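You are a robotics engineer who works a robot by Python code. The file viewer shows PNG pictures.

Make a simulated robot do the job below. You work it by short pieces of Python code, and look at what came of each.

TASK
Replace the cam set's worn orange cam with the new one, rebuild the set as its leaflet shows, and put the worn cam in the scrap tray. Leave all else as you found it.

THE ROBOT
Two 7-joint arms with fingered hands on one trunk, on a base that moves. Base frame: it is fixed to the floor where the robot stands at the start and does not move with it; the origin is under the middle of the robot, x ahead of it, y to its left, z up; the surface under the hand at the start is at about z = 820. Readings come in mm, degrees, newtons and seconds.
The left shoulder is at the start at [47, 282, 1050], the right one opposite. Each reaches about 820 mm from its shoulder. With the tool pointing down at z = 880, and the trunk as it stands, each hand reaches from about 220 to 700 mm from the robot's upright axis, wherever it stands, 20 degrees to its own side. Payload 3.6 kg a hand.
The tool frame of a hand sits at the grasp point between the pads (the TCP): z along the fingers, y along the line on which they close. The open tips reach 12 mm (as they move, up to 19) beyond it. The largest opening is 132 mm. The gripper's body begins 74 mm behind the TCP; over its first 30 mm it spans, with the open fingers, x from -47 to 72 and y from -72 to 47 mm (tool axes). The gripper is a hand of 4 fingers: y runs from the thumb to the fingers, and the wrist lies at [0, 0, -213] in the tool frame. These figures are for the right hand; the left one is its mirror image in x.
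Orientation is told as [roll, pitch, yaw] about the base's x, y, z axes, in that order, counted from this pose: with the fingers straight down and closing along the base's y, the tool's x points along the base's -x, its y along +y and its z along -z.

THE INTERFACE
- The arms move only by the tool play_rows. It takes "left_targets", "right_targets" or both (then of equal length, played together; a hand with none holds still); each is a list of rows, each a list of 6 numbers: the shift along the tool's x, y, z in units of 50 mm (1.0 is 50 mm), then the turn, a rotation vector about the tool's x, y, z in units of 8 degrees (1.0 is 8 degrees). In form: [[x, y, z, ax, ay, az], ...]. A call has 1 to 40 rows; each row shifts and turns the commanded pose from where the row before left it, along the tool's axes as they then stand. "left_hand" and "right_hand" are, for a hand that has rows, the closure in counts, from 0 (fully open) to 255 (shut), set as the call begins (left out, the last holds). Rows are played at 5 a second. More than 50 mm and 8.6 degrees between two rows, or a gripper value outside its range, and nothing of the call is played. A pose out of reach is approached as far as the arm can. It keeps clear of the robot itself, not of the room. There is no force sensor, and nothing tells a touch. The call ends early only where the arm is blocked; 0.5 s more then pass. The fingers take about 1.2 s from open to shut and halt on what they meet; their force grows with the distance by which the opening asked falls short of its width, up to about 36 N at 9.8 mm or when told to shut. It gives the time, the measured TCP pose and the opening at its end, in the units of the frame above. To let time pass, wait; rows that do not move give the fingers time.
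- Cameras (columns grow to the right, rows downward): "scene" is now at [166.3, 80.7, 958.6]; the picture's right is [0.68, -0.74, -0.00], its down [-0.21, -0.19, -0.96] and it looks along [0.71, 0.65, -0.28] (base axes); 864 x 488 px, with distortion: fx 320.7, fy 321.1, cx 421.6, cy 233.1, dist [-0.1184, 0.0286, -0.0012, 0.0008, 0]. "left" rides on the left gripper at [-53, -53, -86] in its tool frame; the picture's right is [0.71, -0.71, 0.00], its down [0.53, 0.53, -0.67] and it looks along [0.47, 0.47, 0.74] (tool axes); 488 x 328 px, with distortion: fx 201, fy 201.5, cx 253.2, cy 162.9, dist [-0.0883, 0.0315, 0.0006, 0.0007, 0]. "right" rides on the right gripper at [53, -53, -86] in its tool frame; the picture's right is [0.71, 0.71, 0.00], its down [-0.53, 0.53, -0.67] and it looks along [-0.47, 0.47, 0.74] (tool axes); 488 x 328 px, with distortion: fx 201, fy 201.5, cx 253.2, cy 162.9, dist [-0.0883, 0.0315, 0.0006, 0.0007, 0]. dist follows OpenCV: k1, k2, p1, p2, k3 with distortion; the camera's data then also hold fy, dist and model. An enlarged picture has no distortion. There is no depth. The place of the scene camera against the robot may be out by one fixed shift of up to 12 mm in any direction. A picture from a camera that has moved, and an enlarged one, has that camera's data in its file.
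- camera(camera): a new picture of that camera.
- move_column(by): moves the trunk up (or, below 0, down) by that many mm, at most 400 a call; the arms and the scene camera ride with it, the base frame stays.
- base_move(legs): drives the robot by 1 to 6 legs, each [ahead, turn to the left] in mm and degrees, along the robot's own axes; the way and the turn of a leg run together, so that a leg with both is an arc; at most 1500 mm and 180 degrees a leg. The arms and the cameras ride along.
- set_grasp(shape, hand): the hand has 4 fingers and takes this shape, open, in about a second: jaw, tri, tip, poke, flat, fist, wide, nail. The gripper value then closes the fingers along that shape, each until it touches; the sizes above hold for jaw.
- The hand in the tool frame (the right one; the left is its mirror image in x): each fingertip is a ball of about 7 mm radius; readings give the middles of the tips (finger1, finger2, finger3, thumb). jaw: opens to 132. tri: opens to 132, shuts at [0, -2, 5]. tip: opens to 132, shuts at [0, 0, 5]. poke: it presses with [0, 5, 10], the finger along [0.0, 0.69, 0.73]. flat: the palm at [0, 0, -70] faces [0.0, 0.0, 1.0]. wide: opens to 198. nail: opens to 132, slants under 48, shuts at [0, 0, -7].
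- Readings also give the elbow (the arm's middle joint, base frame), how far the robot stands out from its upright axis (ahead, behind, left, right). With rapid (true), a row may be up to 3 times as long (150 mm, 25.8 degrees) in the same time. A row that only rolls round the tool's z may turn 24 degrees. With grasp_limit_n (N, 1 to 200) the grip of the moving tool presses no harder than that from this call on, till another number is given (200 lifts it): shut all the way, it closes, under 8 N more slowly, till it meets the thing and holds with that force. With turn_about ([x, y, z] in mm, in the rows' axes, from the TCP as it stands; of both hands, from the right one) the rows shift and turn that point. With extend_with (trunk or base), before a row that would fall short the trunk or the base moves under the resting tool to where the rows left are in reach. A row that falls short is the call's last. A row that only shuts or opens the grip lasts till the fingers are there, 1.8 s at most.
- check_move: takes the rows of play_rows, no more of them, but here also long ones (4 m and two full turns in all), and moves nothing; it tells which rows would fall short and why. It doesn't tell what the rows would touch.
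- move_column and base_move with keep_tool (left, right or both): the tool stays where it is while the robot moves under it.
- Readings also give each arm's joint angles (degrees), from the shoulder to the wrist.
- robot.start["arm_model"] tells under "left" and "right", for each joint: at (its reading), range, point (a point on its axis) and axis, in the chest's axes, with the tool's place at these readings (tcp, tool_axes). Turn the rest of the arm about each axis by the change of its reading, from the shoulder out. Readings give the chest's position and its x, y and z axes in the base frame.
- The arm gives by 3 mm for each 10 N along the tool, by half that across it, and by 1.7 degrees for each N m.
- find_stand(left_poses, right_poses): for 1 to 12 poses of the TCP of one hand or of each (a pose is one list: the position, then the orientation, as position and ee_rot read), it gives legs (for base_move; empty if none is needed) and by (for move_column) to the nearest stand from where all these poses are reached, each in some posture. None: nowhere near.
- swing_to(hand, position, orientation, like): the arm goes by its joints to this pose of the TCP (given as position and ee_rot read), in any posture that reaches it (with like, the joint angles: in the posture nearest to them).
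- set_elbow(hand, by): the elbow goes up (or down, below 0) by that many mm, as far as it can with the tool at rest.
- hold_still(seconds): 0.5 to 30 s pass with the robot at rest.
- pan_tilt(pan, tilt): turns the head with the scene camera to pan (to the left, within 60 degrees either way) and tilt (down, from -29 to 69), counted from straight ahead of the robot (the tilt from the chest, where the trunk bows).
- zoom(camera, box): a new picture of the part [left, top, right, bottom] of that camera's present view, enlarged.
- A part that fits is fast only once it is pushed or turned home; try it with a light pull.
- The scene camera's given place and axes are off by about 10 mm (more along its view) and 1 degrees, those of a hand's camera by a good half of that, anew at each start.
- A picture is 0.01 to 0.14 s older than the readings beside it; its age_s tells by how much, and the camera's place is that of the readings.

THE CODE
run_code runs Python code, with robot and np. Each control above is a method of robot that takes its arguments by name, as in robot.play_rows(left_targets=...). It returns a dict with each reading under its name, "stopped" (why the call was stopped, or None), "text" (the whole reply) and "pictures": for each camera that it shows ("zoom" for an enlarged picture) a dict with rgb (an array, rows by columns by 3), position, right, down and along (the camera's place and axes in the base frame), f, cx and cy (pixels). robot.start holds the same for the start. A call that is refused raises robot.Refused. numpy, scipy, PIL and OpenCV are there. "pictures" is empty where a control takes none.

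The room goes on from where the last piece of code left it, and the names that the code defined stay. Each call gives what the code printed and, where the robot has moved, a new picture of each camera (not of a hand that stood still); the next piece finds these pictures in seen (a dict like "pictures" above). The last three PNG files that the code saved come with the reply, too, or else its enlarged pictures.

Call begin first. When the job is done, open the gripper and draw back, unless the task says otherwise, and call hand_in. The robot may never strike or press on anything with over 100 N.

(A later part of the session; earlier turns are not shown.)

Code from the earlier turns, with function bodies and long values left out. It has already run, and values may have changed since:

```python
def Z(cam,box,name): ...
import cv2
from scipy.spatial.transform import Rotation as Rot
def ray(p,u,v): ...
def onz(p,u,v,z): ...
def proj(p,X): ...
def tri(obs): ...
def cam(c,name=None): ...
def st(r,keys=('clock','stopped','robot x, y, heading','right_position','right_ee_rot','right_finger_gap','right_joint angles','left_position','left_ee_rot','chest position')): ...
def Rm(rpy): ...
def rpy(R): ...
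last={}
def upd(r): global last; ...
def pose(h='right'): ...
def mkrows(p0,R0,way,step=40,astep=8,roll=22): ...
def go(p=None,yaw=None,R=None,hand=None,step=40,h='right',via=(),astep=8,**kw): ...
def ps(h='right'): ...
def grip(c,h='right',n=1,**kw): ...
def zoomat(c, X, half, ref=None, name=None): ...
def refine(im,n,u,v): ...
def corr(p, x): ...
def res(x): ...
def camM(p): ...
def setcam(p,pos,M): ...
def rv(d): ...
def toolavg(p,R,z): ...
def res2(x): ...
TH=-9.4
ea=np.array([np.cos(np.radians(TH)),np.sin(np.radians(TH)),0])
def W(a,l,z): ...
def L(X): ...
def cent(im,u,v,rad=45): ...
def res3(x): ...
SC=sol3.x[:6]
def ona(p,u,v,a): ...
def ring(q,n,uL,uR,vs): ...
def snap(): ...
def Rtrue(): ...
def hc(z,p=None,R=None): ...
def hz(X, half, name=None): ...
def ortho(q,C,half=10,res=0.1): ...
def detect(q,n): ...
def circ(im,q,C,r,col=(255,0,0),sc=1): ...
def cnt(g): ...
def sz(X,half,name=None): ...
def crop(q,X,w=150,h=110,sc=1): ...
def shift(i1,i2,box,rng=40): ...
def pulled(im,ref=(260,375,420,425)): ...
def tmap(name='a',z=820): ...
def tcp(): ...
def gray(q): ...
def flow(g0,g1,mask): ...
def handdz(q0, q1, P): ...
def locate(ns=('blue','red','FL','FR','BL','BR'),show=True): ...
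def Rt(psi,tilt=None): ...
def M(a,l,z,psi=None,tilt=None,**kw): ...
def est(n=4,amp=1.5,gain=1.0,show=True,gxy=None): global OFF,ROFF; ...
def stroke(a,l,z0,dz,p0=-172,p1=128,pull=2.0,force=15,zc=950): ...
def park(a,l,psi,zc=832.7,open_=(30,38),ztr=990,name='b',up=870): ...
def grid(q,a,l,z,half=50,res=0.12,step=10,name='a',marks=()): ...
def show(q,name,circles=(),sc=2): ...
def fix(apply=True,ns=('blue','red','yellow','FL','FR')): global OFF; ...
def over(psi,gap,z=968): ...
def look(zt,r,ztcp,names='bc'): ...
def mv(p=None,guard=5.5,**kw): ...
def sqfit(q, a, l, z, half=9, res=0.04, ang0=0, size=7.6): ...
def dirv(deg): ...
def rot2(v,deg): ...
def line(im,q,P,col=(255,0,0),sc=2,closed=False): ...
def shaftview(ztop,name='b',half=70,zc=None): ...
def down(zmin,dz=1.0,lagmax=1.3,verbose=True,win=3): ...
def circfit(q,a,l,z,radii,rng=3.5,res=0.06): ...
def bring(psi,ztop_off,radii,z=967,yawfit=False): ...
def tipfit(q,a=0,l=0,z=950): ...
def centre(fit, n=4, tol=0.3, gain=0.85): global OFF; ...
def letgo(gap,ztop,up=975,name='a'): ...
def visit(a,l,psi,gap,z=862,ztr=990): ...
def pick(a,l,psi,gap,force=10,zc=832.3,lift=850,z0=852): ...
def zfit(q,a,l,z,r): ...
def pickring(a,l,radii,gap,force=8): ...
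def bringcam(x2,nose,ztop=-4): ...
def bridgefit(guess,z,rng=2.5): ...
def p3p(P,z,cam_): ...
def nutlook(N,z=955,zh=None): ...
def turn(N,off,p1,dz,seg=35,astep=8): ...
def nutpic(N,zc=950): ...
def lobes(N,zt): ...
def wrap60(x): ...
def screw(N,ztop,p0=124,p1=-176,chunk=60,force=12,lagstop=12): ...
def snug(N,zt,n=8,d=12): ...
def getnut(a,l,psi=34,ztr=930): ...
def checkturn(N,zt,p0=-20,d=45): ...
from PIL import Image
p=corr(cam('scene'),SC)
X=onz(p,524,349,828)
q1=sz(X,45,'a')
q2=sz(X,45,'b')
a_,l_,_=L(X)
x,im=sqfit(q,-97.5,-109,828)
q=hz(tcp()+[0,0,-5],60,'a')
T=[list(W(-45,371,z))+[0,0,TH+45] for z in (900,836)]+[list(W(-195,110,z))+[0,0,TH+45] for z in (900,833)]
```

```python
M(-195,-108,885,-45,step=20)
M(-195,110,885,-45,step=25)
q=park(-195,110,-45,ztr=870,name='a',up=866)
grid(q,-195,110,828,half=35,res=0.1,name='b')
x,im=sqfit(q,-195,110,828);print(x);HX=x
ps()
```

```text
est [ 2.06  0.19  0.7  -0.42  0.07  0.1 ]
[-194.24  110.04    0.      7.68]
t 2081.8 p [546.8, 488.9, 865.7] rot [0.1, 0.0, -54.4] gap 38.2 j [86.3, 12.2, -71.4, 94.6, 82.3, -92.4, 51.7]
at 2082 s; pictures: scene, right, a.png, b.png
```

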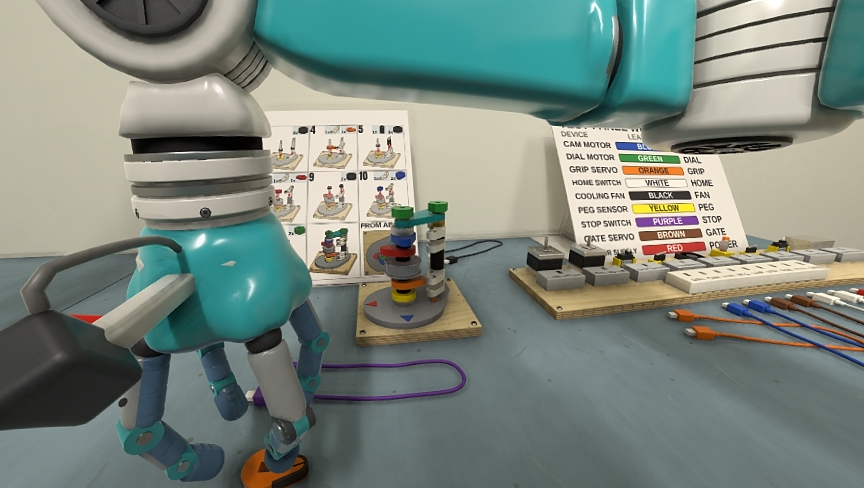

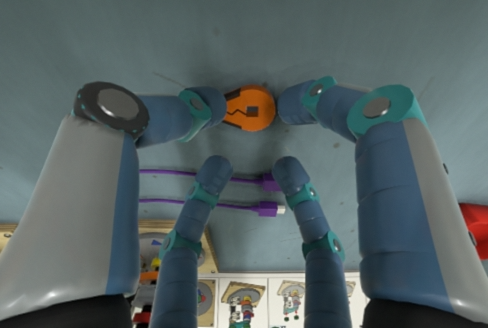

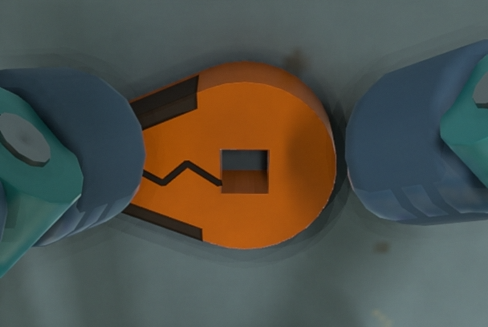

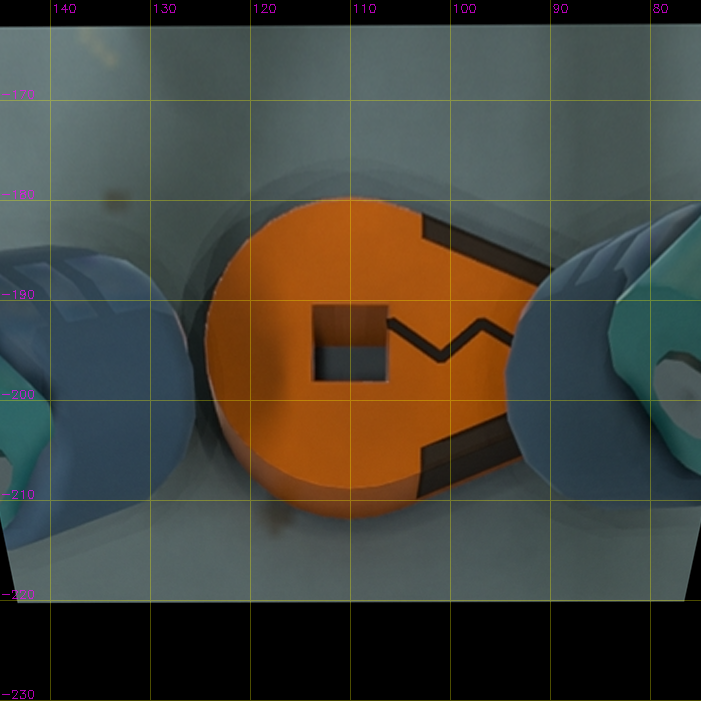

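```python
M(-195,110,895,-45,step=15)
M(-195,-100,930,-45,step=30)
M(-195,-260,1000,-20,step=30,hand=0)
ps()
p0,R0=pose('left');print(L(p0))
Rl=lambda psi:Rm([0,0,TH+psi])
way=[(W(-194,300,1000),Rl(45)),(W(-194,110,920),Rl(45)),(W(-194,110,833),Rl(45)),(W(-194,110,900),Rl(45)),(W(-45,371,900),Rl(36)),(W(-45,371,835),Rl(36))]
rows=mkrows(p0,R0,way,step=400,astep=60)
print(robot.check_move(left_targets=rows)['text'])
```

```text
t 2086.4 p [485.2, 124.4, 997.0] rot [0.1, 0.3, -29.7] gap 131.2 j [70.9, 82.1, -44.5, 126.7, 106.8, -100.3, -7.4]
[-233.44  461.06 1087.3 ]
left hand would fall short: row 2, 3, 4, 5, 6 (row 2: joint 1, 2 at its end (1 is at the shoulder); short by 158.0 mm and 0.0 degrees; another posture of the arm reaches the last pose; with extend_with the robot looks for a place from which the rows are in reach)
left fingertips at the last pose, as now bent (base frame): [[803.0, 754.0, 832.0], [705.0, 787.0, 832.0], [672.0, 689.0, 832.0], [770.0, 656.0, 832.0]]
at 2086 s; pictures: scene, right
```

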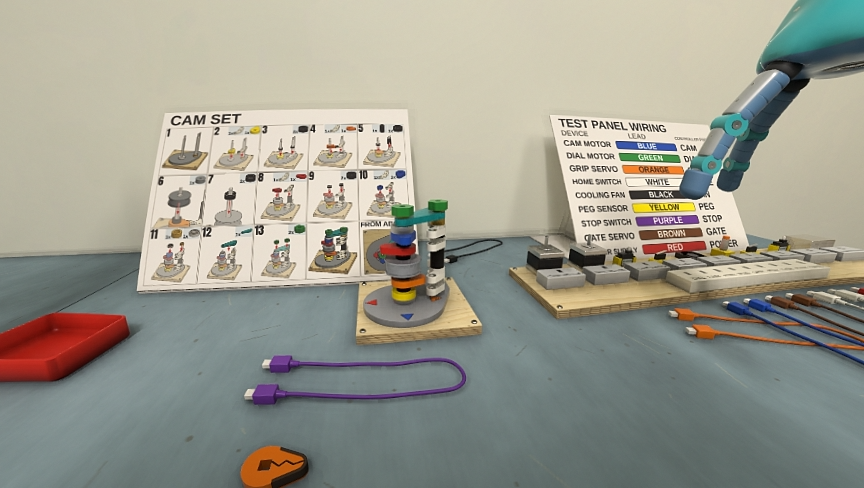

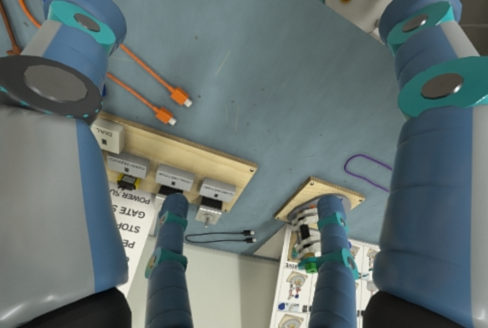

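```python
am=robot.start['arm_model']
for h in ('left','right'):
    print(h,am[h])
print(robot.start['left_joint angles'],robot.start['right_joint angles'])
print(last['left_joint angles'],last['left_elbow'],last['right_elbow'])
```

```text
left {'at': [32.83, 116.46, -2.57, 120.39, -54.26, 98.19, -54.16], 'range': [[-66.0, 170.0], [-23.0, 147.0], [-147.0, 147.0], [2.0, 144.0], [-164.0, 164.0], [-115.0, 115.0], [-172.0, 172.0]], 'point': [[19.1, 214.5, 1.5], [30.0, 281.6, 4.5], [21.7, 366.1, 43.9], [27.8, 559.1, 150.0], [111.0, 526.3, 186.7], [265.5, 412.9, 226.8], [269.8, 412.9, 172.0]], 'axis': [[0.0002, -0.9553, -0.2956], [0.8399, -0.1602, 0.5186], [0.0877, -0.9028, -0.421], [0.4975, 0.4058, -0.7667], [-0.7887, 0.5795, -0.2052], [0.5836, 0.8107, 0.046], [-0.0786, 0.0, 0.9969]], 'slides': [False, False, False, False, False, False, False], 'tcp': [282.2, 412.9, 14.6], 'tool_axes': [[-0.9969, -0.0001, -0.0786], [-0.0001, 1.0, 0.0], [0.0786, 0.0, -0.9969]]}
right {'at': [99.21, 24.13, -48.41, 86.7, 95.42, -115.2, -4.61], 'range': [[-66.0, 170.0], [-23.0, 147.0], [-147.0, 147.0], [2.0, 144.0], [-164.0, 164.0], [-115.0, 115.0], [-172.0, 172.0]], 'point': [[19.1, -214.6, 1.4], [38.9, -275.8, 23.7], [130.6, -282.2, 41.3], [344.1, -270.7, 94.7], [376.2, -191.1, 139.2], [383.9, -14.5, 223.5], [388.2, -14.5, 168.7]], 'axis': [[-0.0002, -0.9554, 0.2955], [0.1608, -0.2917, -0.9429], [0.9797, -0.0685, 0.1882], [-0.1996, -0.4152, 0.8876], [0.0391, 0.9017, 0.4306], [0.9936, -0.0809, 0.0791], [0.0794, 0.0004, -0.9968]], 'slides': [False, False, False, False, False, False, False], 'tcp': [400.8, -14.5, 11.3], 'tool_axes': [[-0.9968, 0.0006, -0.0794], [0.0006, 1.0, 0.0004], [0.0794, 0.0004, -0.9968]]}
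[32.8, 116.5, -2.6, 120.4, -54.3, 98.2, -54.2] [99.2, 24.1, -48.4, 86.7, 95.4, -115.2, -4.6]
[8.9, 115.0, 20.5, 117.6, -55.3, 99.5, -53.4] [359.6, 1030.2, 1239.3] [293.1, -85.9, 1151.7]
at 2086 s; pictures: none, as the robot has not moved
```

```python
from scipy.optimize import least_squares
A=am['left']
def fkL(qj):
    Rr=np.eye(3);t=np.zeros(3);pts=[]
    for i in range(7):
        P=np.array(A['point'][i]);pts.append(Rr@P+t)
        Ri=Rot.from_rotvec(np.array(A['axis'][i])/np.linalg.norm(A['axis'][i])*np.radians(qj[i]-A['at'][i])).as_matrix()
        t=Rr@(P-Ri@P)+t;Rr=Rr@Ri
    C=np.array(last['chest axes']).T;c=np.array(last['chest position'])
    return c+C@(Rr@np.array(A['tcp'])+t),C@Rr@np.array(A['tool_axes']).T,[c+C@p for p in pts]
p,R,pts=fkL(last['left_joint angles']);print(p,pose('left')[0],np.degrees(Rot.from_matrix(R.T@pose('left')[1]).as_rotvec()),pts[3])
lo,hi=np.array(A['range']).T
def ikL(p,R,q0,j1=None):
    def f(x):
        a,b,_=fkL(x);r=np.r_[(a-p)/5,np.degrees(Rot.from_matrix(R.T@b).as_rotvec()),(x-q0)*0.003]
        return r if j1 is None else np.r_[r,x[0]-j1]
    s=least_squares(f,np.clip(q0,lo+1,hi-1),bounds=(lo,hi));return s.x,np.abs(s.fun[:6]).max()
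q0=np.array(last['left_joint angles']);p0,R0=pose('left')
for j1 in range(10,111,10):
    q0,e=ikL(p0,R0,q0,j1);print(j1,q0.round(0),round(e,2),fkL(q0)[2][3].round(0))
for nm,(p,R) in dict(mid=(W(-194,330,1000),Rl(45)),cam=(W(-194,110,833),Rl(45)),camup=(W(-194,110,900),Rl(45)),tray=(W(-45,371,835),Rl(36)),trayup=(W(-45,371,900),Rl(36))).items():
    x,e=ikL(p,R,np.array([80,35,65,95,-84,92,-20.]));print(nm,x.round(0),round(e,2),fkL(x)[2][3].round(0))
```

```text
[ 565.7   841.54 1088.65] [ 567.2  842.5 1087.3] [ 0.03  0.23 -0.09] [ 357.2  1031.85 1237.58]
10 [ 10. 116.  18. 117. -55.  99. -54.] 0.0 [ 356. 1031. 1241.]
20 [ 20. 124.   3. 118. -51.  91. -60.] 0.0 [ 336. 1014. 1275.]
30 [ 30. 114.  -0. 120. -56. 100. -53.] 0.82 [ 353. 1037. 1231.]
40 [ 40.  98.  -0. 120. -62. 114. -44.] 0.37 [ 403. 1045. 1167.]
50 [ 50. 105. -15. 120. -59. 108. -48.] 0.0 [ 386. 1042. 1198.]
60 [ 60. 107. -26. 121. -59. 106. -49.] 0.0 [ 379. 1041. 1208.]
70 [ 70. 108. -37. 121. -58. 105. -49.] 0.0 [ 376. 1041. 1213.]
80 [ 80. 108. -48. 122. -59. 104. -50.] 0.0 [ 374. 1040. 1216.]
90 [ 90. 109. -58. 122. -59. 104. -50.] 0.0 [ 373. 1040. 1218.]
100 [100. 109. -69. 123. -59. 103. -50.] 0.0 [ 372. 1040. 1220.]
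110 [110. 109. -79. 123. -60. 103. -50.] 0.0 [ 371. 1039. 1221.]
mid [ 61.  67. -27. 128. -77. 115.  30.] 0.0 [ 532.  961. 1085.]
cam [  56.   21.  -51.  114. -117.  115.   43.] 0.0 [559. 757. 936.]
camup [  67.   25.  -50.  116. -103.  115.   51.] 0.0 [589. 752. 997.]
tray [  43.   42.  -20.   94. -124.  115.  -20.] 0.0 [528. 891. 941.]
trayup [  52.   50.  -26.   95. -111.  115.  -13.] 0.0 [ 548.  910. 1000.]
at 2086 s; pictures: none, as the robot has not moved
```

```python
pm,Rmid=W(-200,400,1060),Rl(10)
qs=np.array(last['left_joint angles'])
x,e=ikL(pm,Rmid,np.array([80,85,-55,120,-65,100,-20.]),80);print(x.round(0),e)
for s in np.linspace(0,1,6):
    a,b,pts=fkL(qs+(x-qs)*s);print(L(a).round(0),b[:,2].round(2),pts[3].round(0))
for nm,(p,R) in dict(cam=(W(-194,110,833),Rl(45)),camup=(W(-194,110,900),Rl(45)),tray=(W(-45,371,835),Rl(36)),trayup=(W(-45,371,900),Rl(36))).items():
    y,e=ikL(p,R,np.array([80,35,-65,95,-84,92,20.]));print(nm,y.round(0),round(e,2),fkL(y)[2][3].round(0))
r=upd(robot.swing_to(hand='left',position=[float(v) for v in pm],orientation=[0,0,TH+10],like=[float(v) for v in x]))
print(r['stopped']);ps('left');print(last['left_elbow'])
p0,R0=pose('left')
way=[(W(-194,300,1000),Rl(45)),(W(-194,110,920),Rl(45)),(W(-194,110,833),Rl(45)),(W(-194,110,900),Rl(45)),(W(-45,371,900),Rl(36)),(W(-45,371,835),Rl(36))]
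print(robot.check_move(left_targets=mkrows(p0,R0,way,step=400,astep=60))['text'])
```

```text
[ 80.  94. -47. 123. -64. 103. -25.] 9.267829736927524e-05
[-235.  460. 1089.] [ 0.  0. -1.] [ 357. 1032. 1238.]
[-232.  463. 1080.] [ 0.01 -0.04 -1.  ] [ 362. 1041. 1217.]
[-225.  456. 1070.] [ 0.   -0.07 -1.  ] [ 376. 1045. 1199.]
[-216.  441. 1063.] [-0.01 -0.08 -1.  ] [ 397. 1042. 1188.]
[-207.  421. 1059.] [-0.01 -0.05 -1.  ] [ 423. 1032. 1186.]
[-200.  400. 1060.] [ 0.  0. -1.] [ 448. 1017. 1195.]
cam [  76.   33.  -72.  115. -102.   92.   52.] 0.0 [ 602.  774. 1044.]
camup [ 83.  35. -67. 116. -92.  95.  53.] 0.0 [ 609.  772. 1091.]
tray [ 68.  65. -67.  95. -94.  83.  -9.] 0.0 [ 550.  939. 1084.]
trayup [ 73.  67. -63.  96. -89.  90.  -8.] 0.0 [ 549.  942. 1111.]
None
t 2089.9 p [590.6, 777.1, 1060.9] rot [0.0, 0.0, 0.6] gap 132.2 j [76.2, 92.8, -43.1, 123.5, -64.2, 104.1, -24.0]
[450.8, 1016.9, 1194.1]
every row is in reach
left fingertips at the last pose, as now bent (base frame): [[803.0, 755.0, 829.0], [705.0, 788.0, 829.0], [673.0, 690.0, 829.0], [771.0, 657.0, 829.0]]
at 2090 s; pictures: scene, left
```

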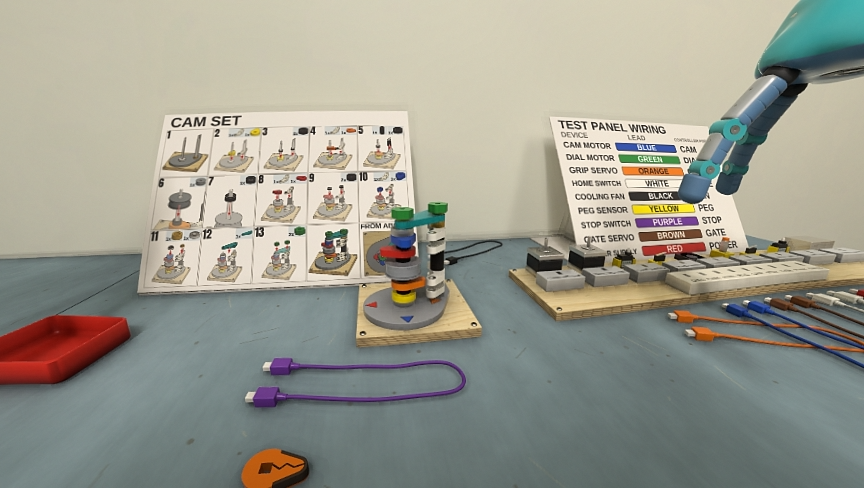

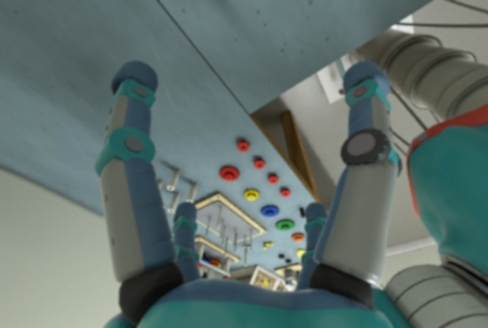

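```python
p0,R0=pose('left')
way=[(W(-150,371,1000),Rl(-54)),(W(-45,371,920),Rl(-54)),(W(-194,300,920),Rl(-45)),(W(-194,110,900),Rl(-45)),(W(-194,110,833),Rl(-45)),(W(-194,110,900),Rl(-45)),(W(-45,371,900),Rl(-54)),(W(-45,371,835),Rl(-54))]
c=robot.check_move(left_targets=mkrows(p0,R0,way,step=400,astep=90))['text'];print(c)
assert 'every row' in c
upd(robot.pan_tilt(pan=25,tilt=22))
go(W(-150,371,1000),R=Rl(-54),h='left',hand=int(cnt(60)),step=25)
go(W(-45,371,930),R=Rl(-54),h='left',step=20)
ps('left');print(last['left_elbow'],L(pose('left')[0]))
ql=cam('left')
grid(ql,-45,371,843,half=80,res=0.2,name='a')
qs_=sz(W(-45,371,860),130,'b')
```

```text
every row is in reach
left fingertips at the last pose, as now bent (base frame): [[771.0, 657.0, 829.0], [803.0, 755.0, 829.0], [705.0, 788.0, 829.0], [673.0, 690.0, 829.0]]
t 2095.1 p [736.9, 721.6, 931.1] rot [-0.1, 0.0, -63.2] gap 59.1 j [70.5, 65.7, -53.0, 96.1, -90.3, 99.0, -97.9]
[552.9, 941.0, 1100.5] [-46.27 369.5  931.1 ]
at 2095 s; pictures: scene, left, a.png, b.png
```

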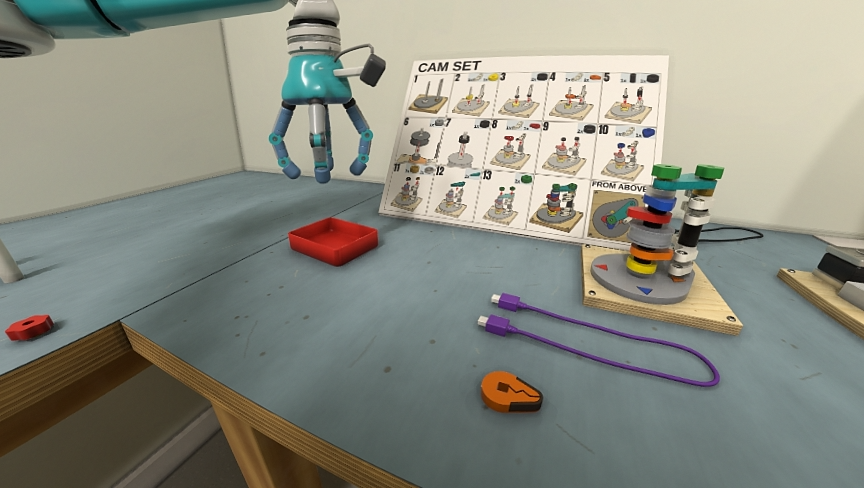

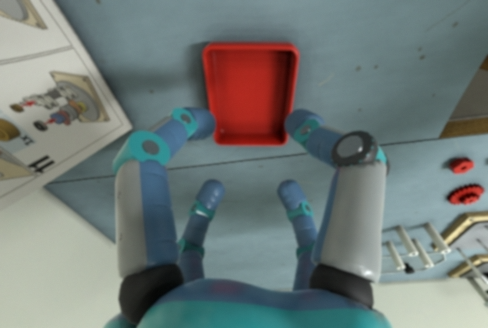

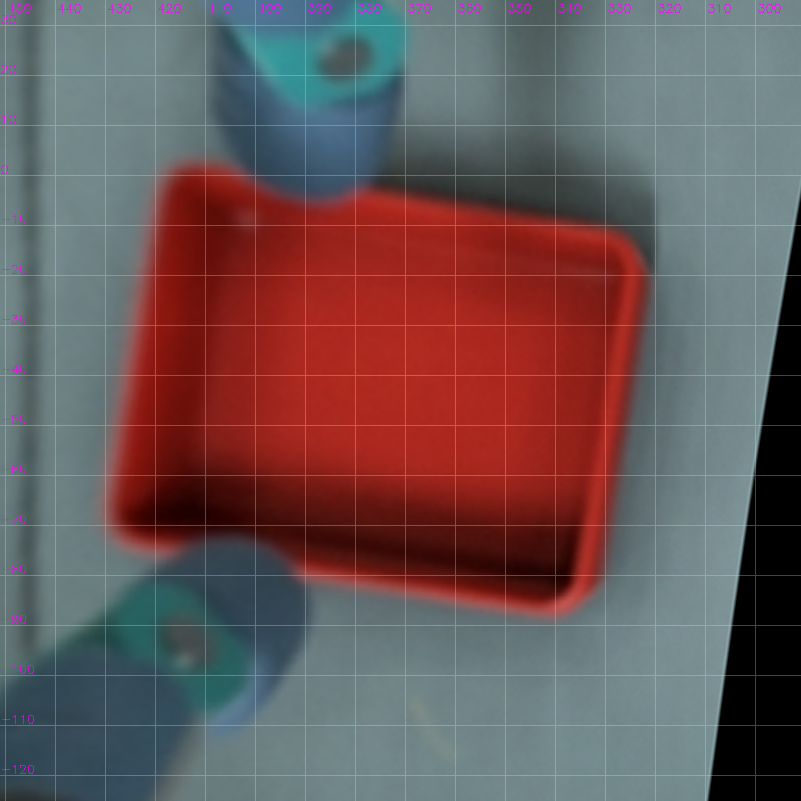

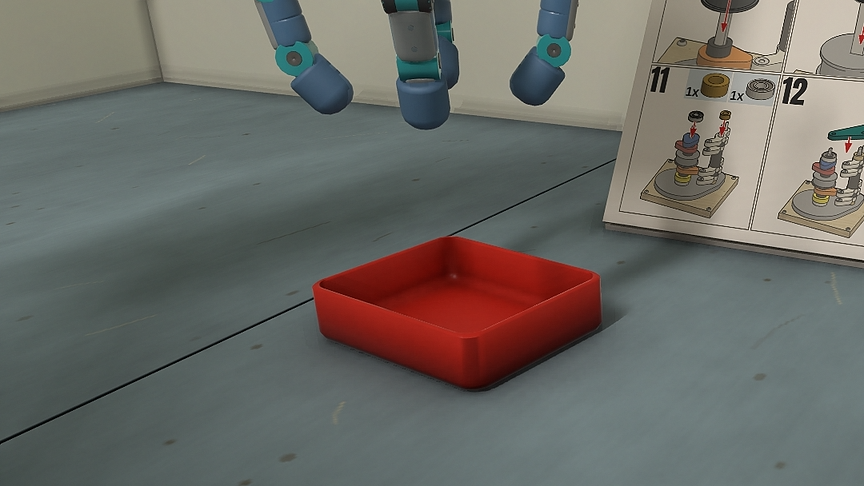

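```python
go(W(-194,300,930),R=Rl(-45),h='left',step=25,hand=int(cnt(44)))
go(W(-194.2,110,900),R=Rl(-45),h='left',step=25)
go(W(-194.2,110,856),R=Rl(-45),h='left',step=10)
upd(robot.hold_still(seconds=0.6))
ps('left');print(last['left_elbow'],L(pose('left')[0]))
ql=cam('left')
grid(ql,-194,110,828,half=40,res=0.12,name='a')
qs_=sz(W(-194,110,840),90,'b')
```

```text
t 2101.0 p [549.7, 489.0, 856.6] rot [-0.1, -0.3, -54.3] gap 43.5 j [74.5, 32.3, -67.2, 115.8, -101.0, 95.8, -38.0]
[600.8, 775.2, 1044.7] [-192.97  109.45  856.6 ]
at 2101 s; pictures: scene, left, a.png, b.png
```

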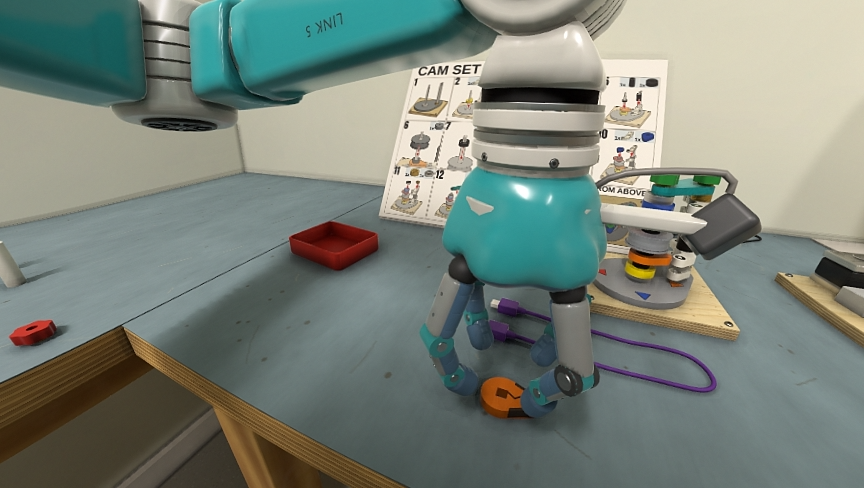

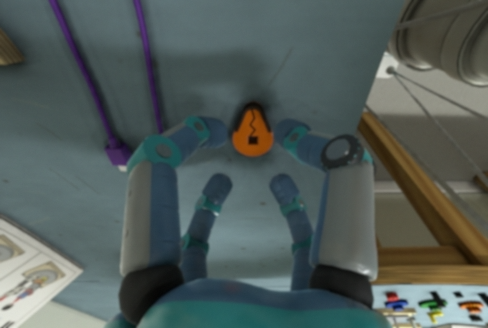

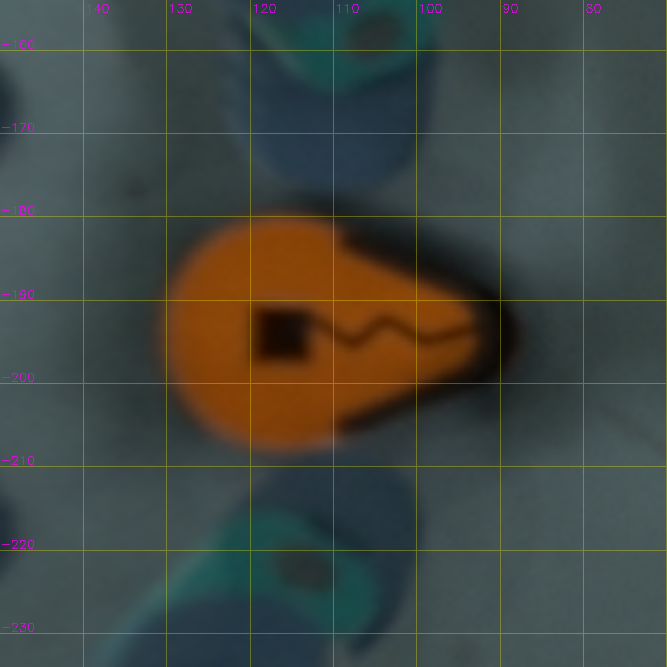

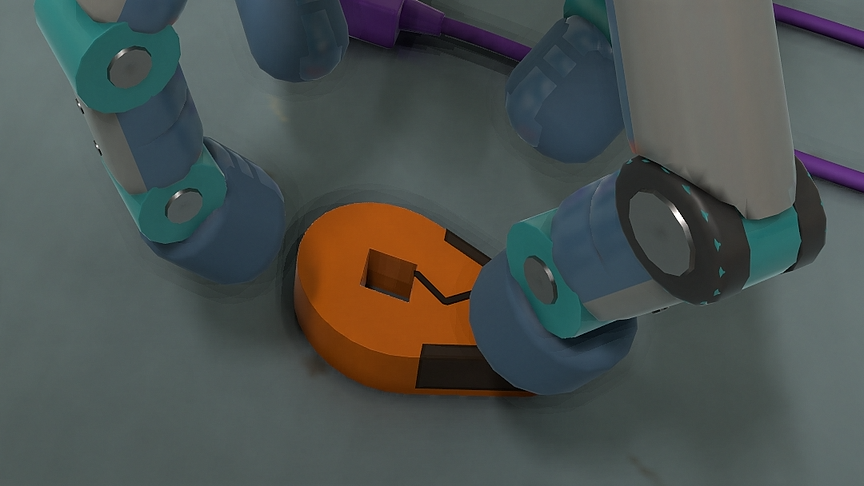

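```python
im=qs_['rgb'].copy();p,R=pose('left')
for t in last['left_fingertips']:
    X=p+R@np.array(t);u,v=proj(qs_,X);rr=7*qs_['f']/((X-qs_['position'])@qs_['along'])
    cv2.circle(im,(int(u),int(v)),int(rr),(255,255,0),1);print(L(X).round(1))
u,v=proj(qs_,W(-194.2,110,828));cv2.circle(im,(int(u),int(v)),3,(0,255,0),1)
Image.fromarray(im).save('a.png')
im=cv2.resize(ql['rgb'],None,fx=3,fy=3,interpolation=cv2.INTER_CUBIC)
for t in last['left_fingertips']:
    X=p+R@np.array(t);u,v=proj(ql,X);rr=7*ql['f']/((X-ql['position'])@ql['along'])
    cv2.circle(im,(int(u*3+1),int(v*3+1)),int(rr*3),(255,255,0),1)
Image.fromarray(im[200:750,400:1100]).save('b.png')
```

```text
[-173.1   89.7  851.9]
[-173.5  128.9  851. ]
[-212.3  129.8  851.4]
[-212.5   89.4  852.2]
at 2101 s; pictures: a.png, b.png
```

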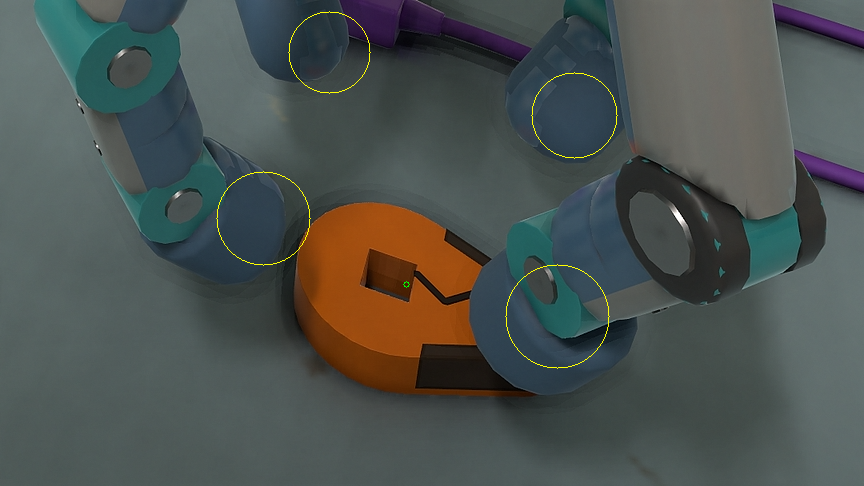

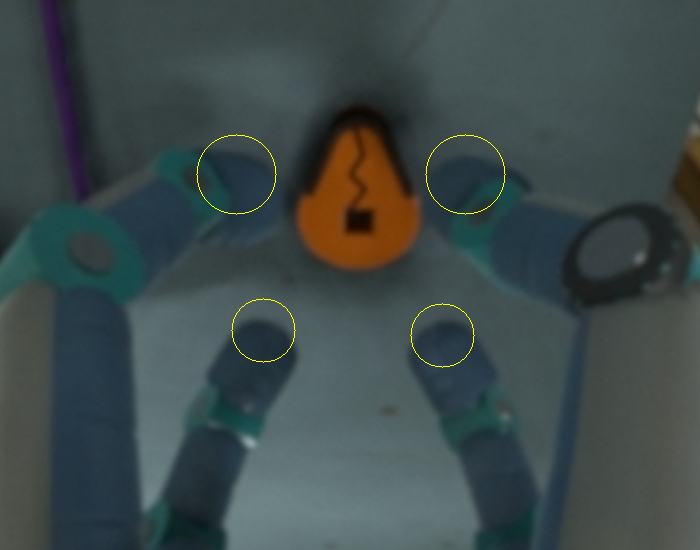

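```python
def lrel(d,step=5,settle=2,**kw):
    p0,R0=pose('left');rows=mkrows(p0,R0,[(p0+np.array(d,float),R0)],step)+[[0.]*6]*settle
    r=upd(robot.play_rows(left_targets=rows,**kw))
    if r['stopped']: print('STOPPED',r['stopped'])
    return L(pose('left')[0]).round(1)
print(lrel([0,0,-10]));zs=[pose('left')[0][2]]
print(lrel([0,0,-6],3));zs.append(pose('left')[0][2]+6)
z=np.mean([zs[0],zs[1],856.6-10])-6;print(z)
print(lrel([0,0,833.0-z],2))
grip(255,h='left',grasp_limit_n=10);grip(255,h='left',n=2);print(last['left_finger_gap'],last['left_fingertips'])
print(lrel([0,0,6],1.5,0));print(lrel([0,0,35],5));print(last['left_finger_gap'],last['left_fingertips'])
qs_=sz(pose('left')[0],90,'a')
```

```text
[-192.1  110.   845.6]
[-193.6  110.1  840. ]
840.0666666666666
[-192.6  110.3  832.3]
26.4 [[-19.5, 0.4, 4.3], [0.1, 20.1, 5.0], [19.2, 0.2, 5.2], [0.2, -18.3, 4.9]]
[-193.4  110.9  839.5]
[-194.4  110.5  873.8]
26.7 [[-19.5, 0.4, 4.3], [0.1, 20.1, 5.0], [19.2, 0.2, 5.2], [0.2, -18.3, 4.9]]
at 2109 s; pictures: scene, left, a.png
```

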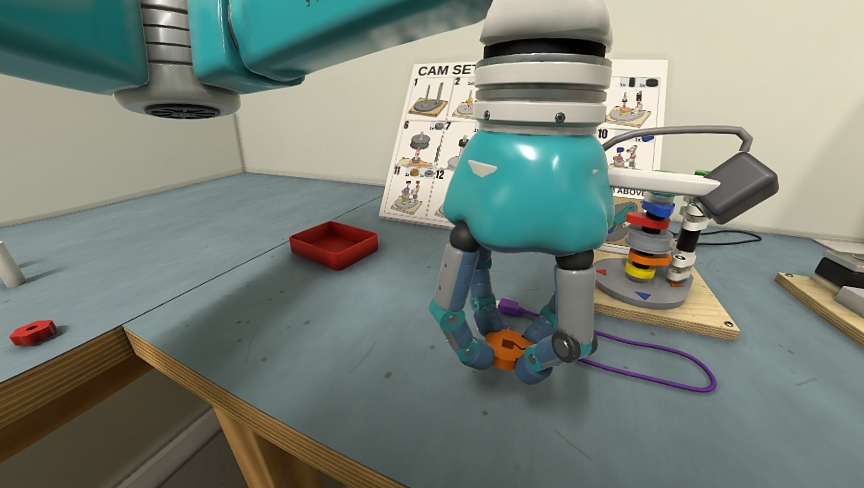

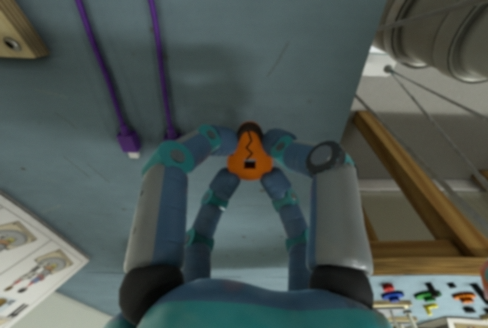

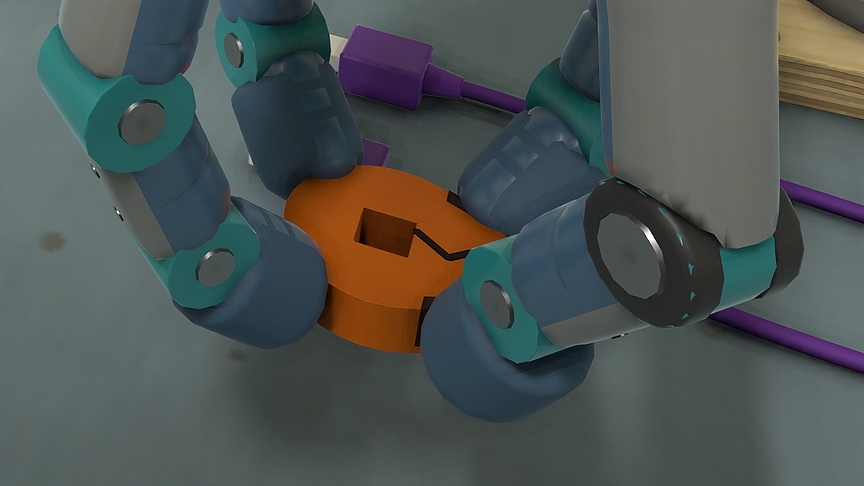

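```python
go(W(-180,200,890),R=Rl(-47),h='left',step=20)
go(W(-43.5,372,885),R=Rl(-54),h='left',step=20)
go(W(-43.5,372,862),R=Rl(-54),h='left',step=8)
upd(robot.hold_still(seconds=0.6))
ps('left');print(L(pose('left')[0]))
ql=cam('left')
grid(ql,-45,371,843,half=80,res=0.2,name='a')
qs_=sz(W(-45,371,850),80,'b')
```

```text
t 2115.0 p [740.5, 722.3, 861.8] rot [0.0, 0.1, -63.7] gap 26.5 j [65.4, 64.0, -59.1, 95.3, -95.1, 89.8, -99.2]
[-42.83 370.78 861.8 ]
at 2115 s; pictures: scene, left, a.png, b.png
```

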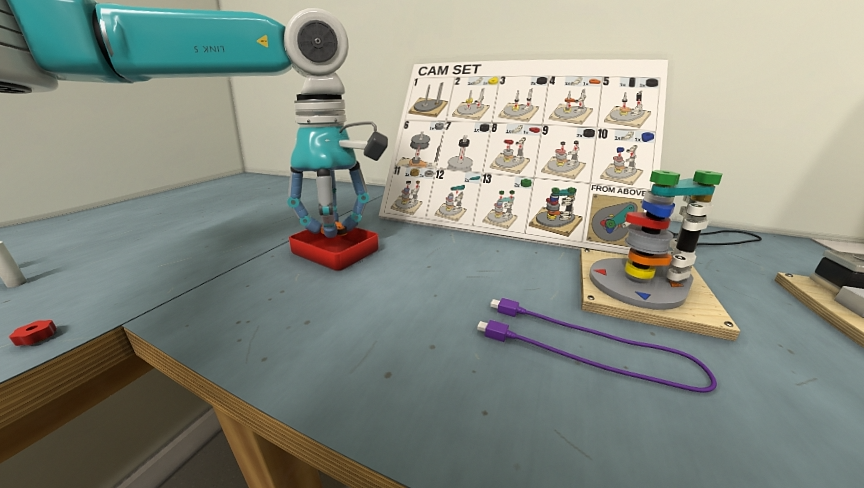

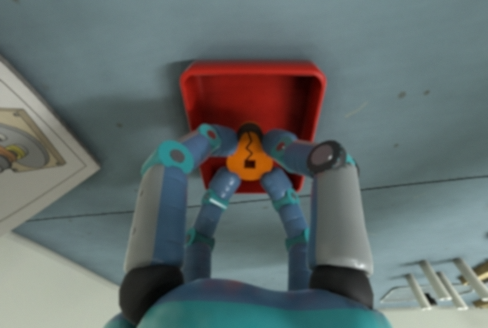

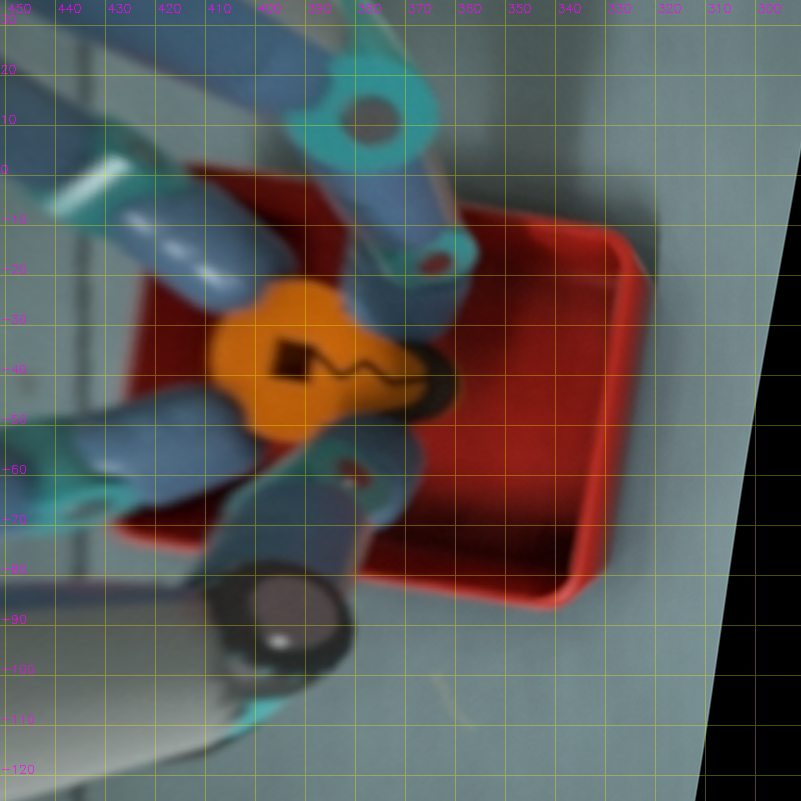

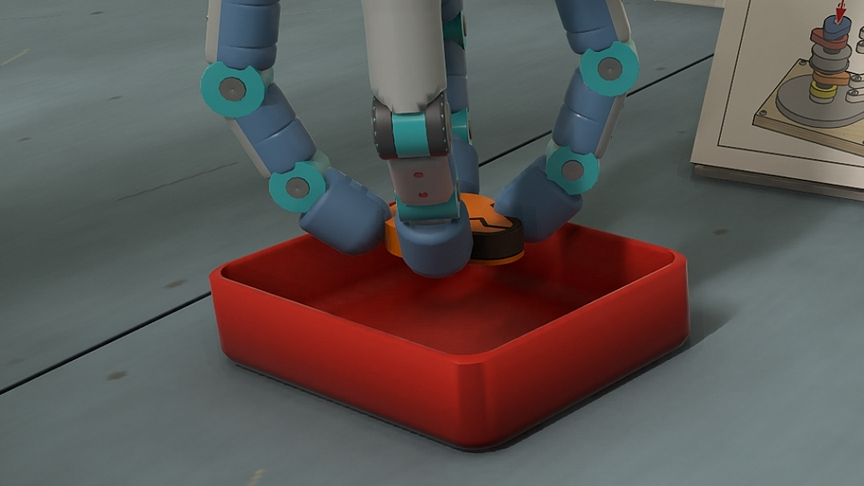

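```python
print(lrel(-1.3*ea+np.array([0,0,-14]),4));z1=pose('left')[0][2]
print(lrel([0,0,-6],2));z2=pose('left')[0][2]
z=np.mean([861.8-20,z1-6,z2]);print(z)
print(lrel([0,0,835.6-z],1.5))
qs_=sz(W(-45,371,845),80,'a')
for g in (30,33): grip(cnt(g),h='left',n=2);print(last['left_finger_gap'])
print(lrel([0,0,12],3,0));print(lrel([0,0,50],10))
qs_=sz(W(-45,371,845),80,'b')
```

```text
[-46.1 372.4 849.2]
[-44.7 370.3 843.9]
842.9666666666667
[-44.4 372.1 836.7]
29.7
33.4
[-44.  372.1 846.4]
[-45.  371.  898.8]
at 2125 s; pictures: scene, left, a.png, b.png
```

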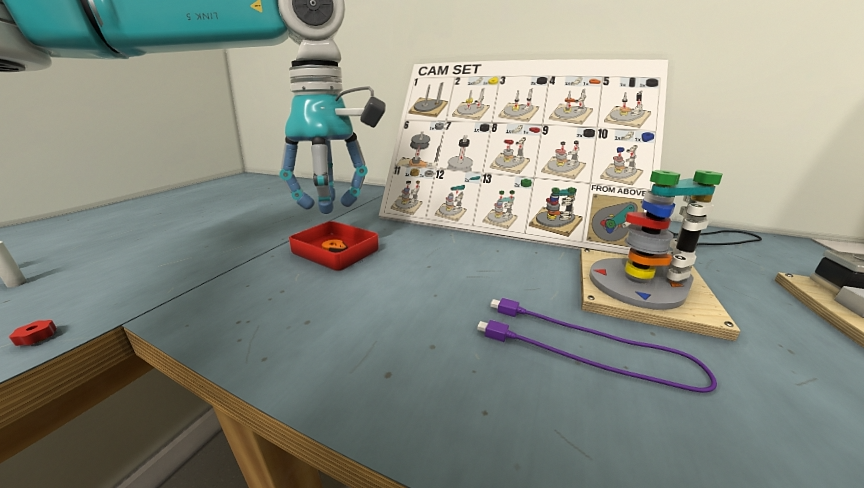

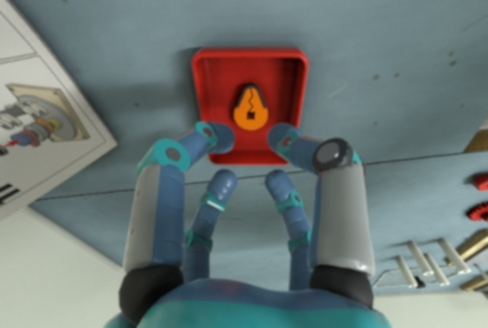

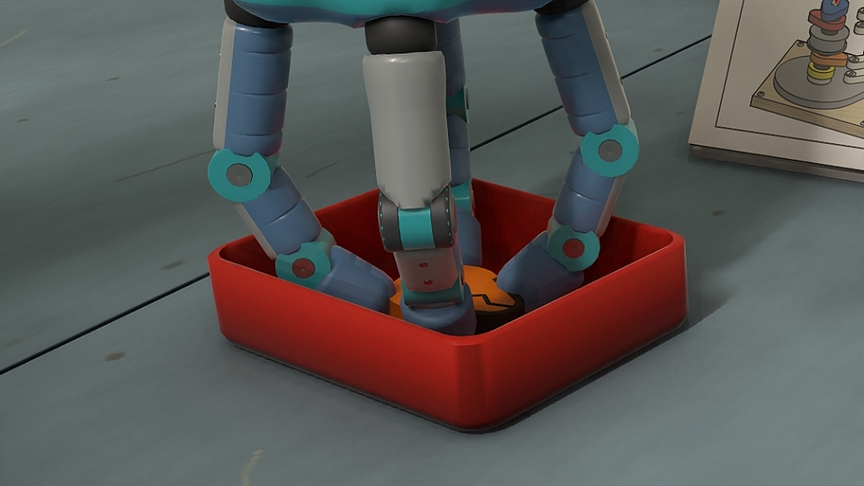

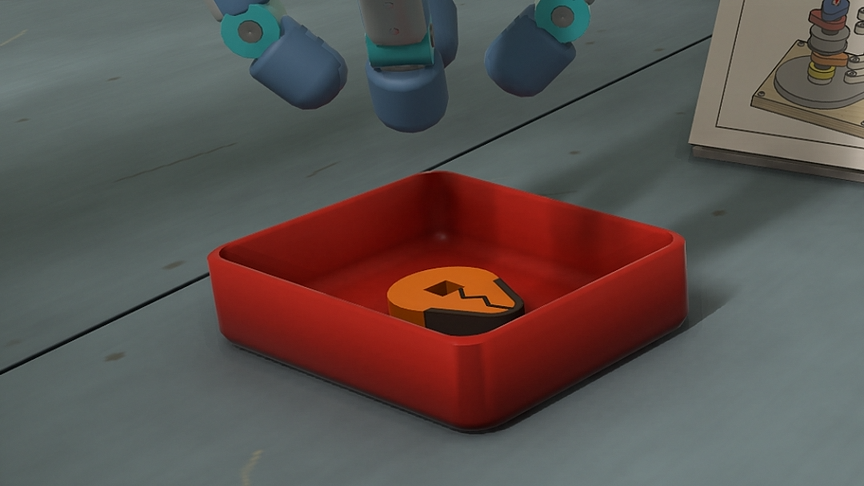

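```python
go(W(-70,371,980),R=Rl(-54),h='left',step=20)
go(W(-200,400,1060),R=Rl(-10),h='left',step=30,hand=0)
ps('left');ps('right')
upd(robot.pan_tilt(pan=-8,tilt=15))
q=sz(W(10,-15,893),105,'a')
z=robot.zoom(camera='scene',box=[300,212,420,280])['pictures']['zoom'];Image.fromarray(z['rgb']).save('b.png')
z=robot.zoom(camera='scene',box=[125,108,445,289])['pictures']['zoom'];Image.fromarray(z['rgb']).resize((1728,976),Image.LANCZOS).save('c.png')
```

```text
t 2127.6 p [588.2, 776.7, 1058.9] rot [0.3, -0.2, -19.5] gap 130.9 j [76.5, 93.0, -43.7, 124.3, -64.5, 103.5, -43.7]
t 2127.6 p [485.2, 124.4, 996.9] rot [0.2, 0.2, -29.8] gap 131.2 j [71.4, 82.4, -46.2, 127.0, 106.3, -99.2, -7.5]
at 2129 s; pictures: scene, left, a.png, b.png, c.png
```

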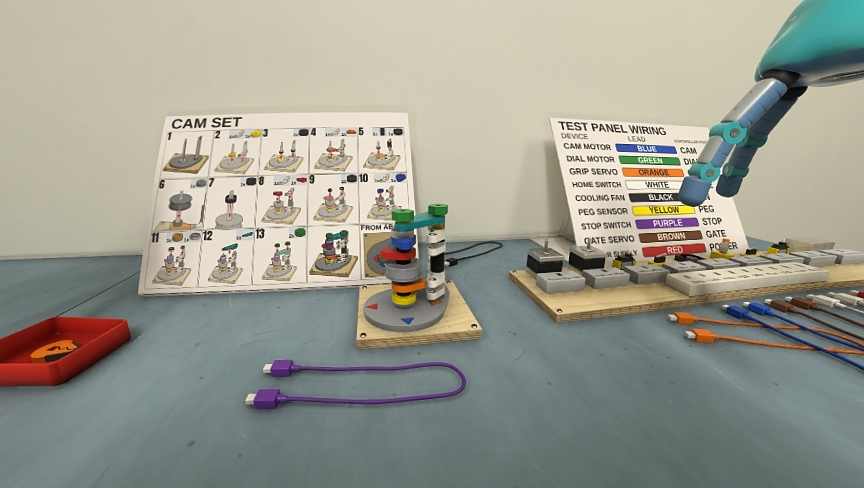

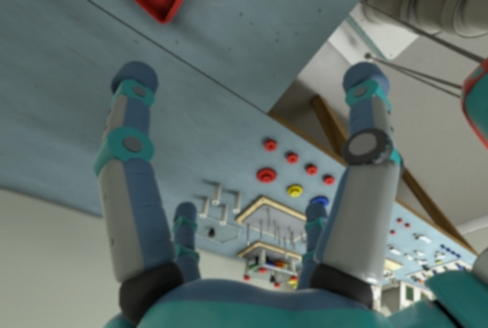

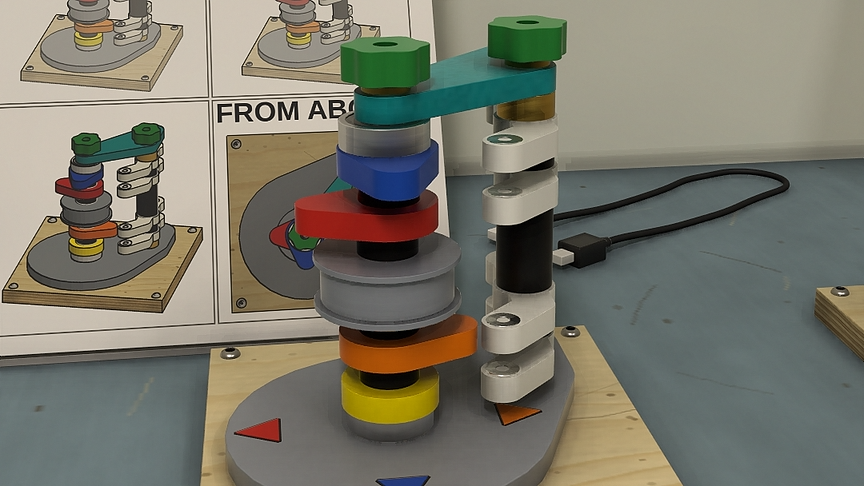

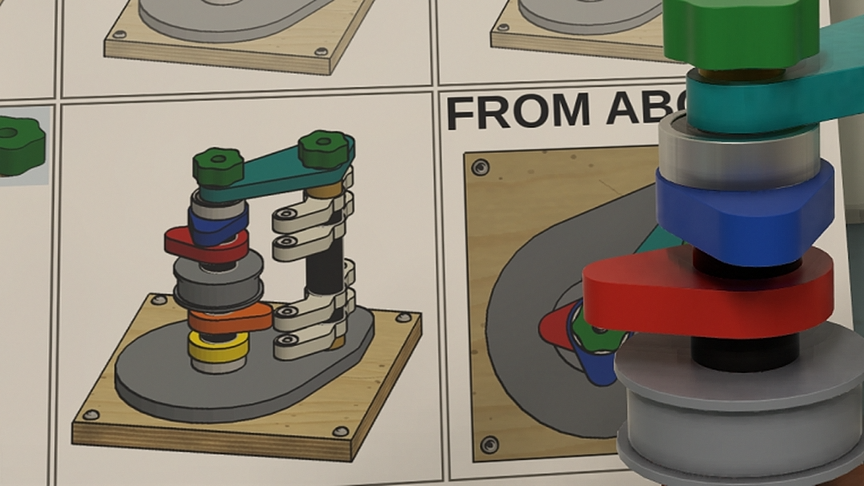

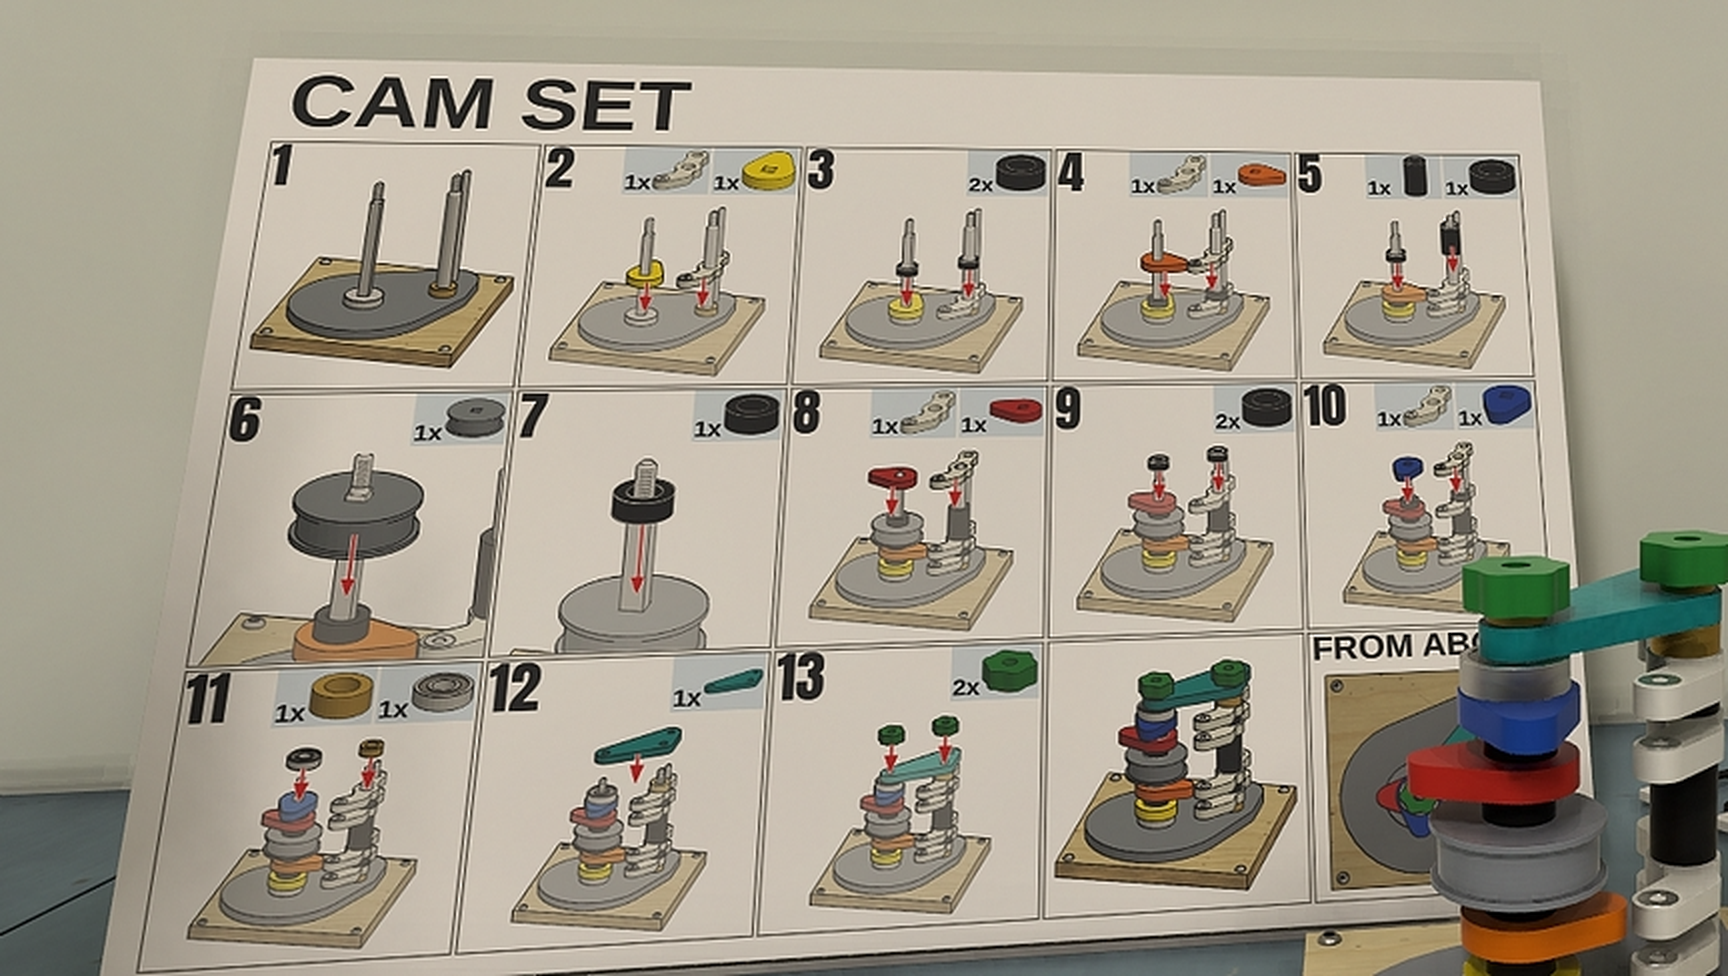

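```python
q=sz(W(14,-23,945),38,'a')
q=sz(W(0,0,870),50,'b')
```

```text
at 2129 s; pictures: a.png, b.png
```

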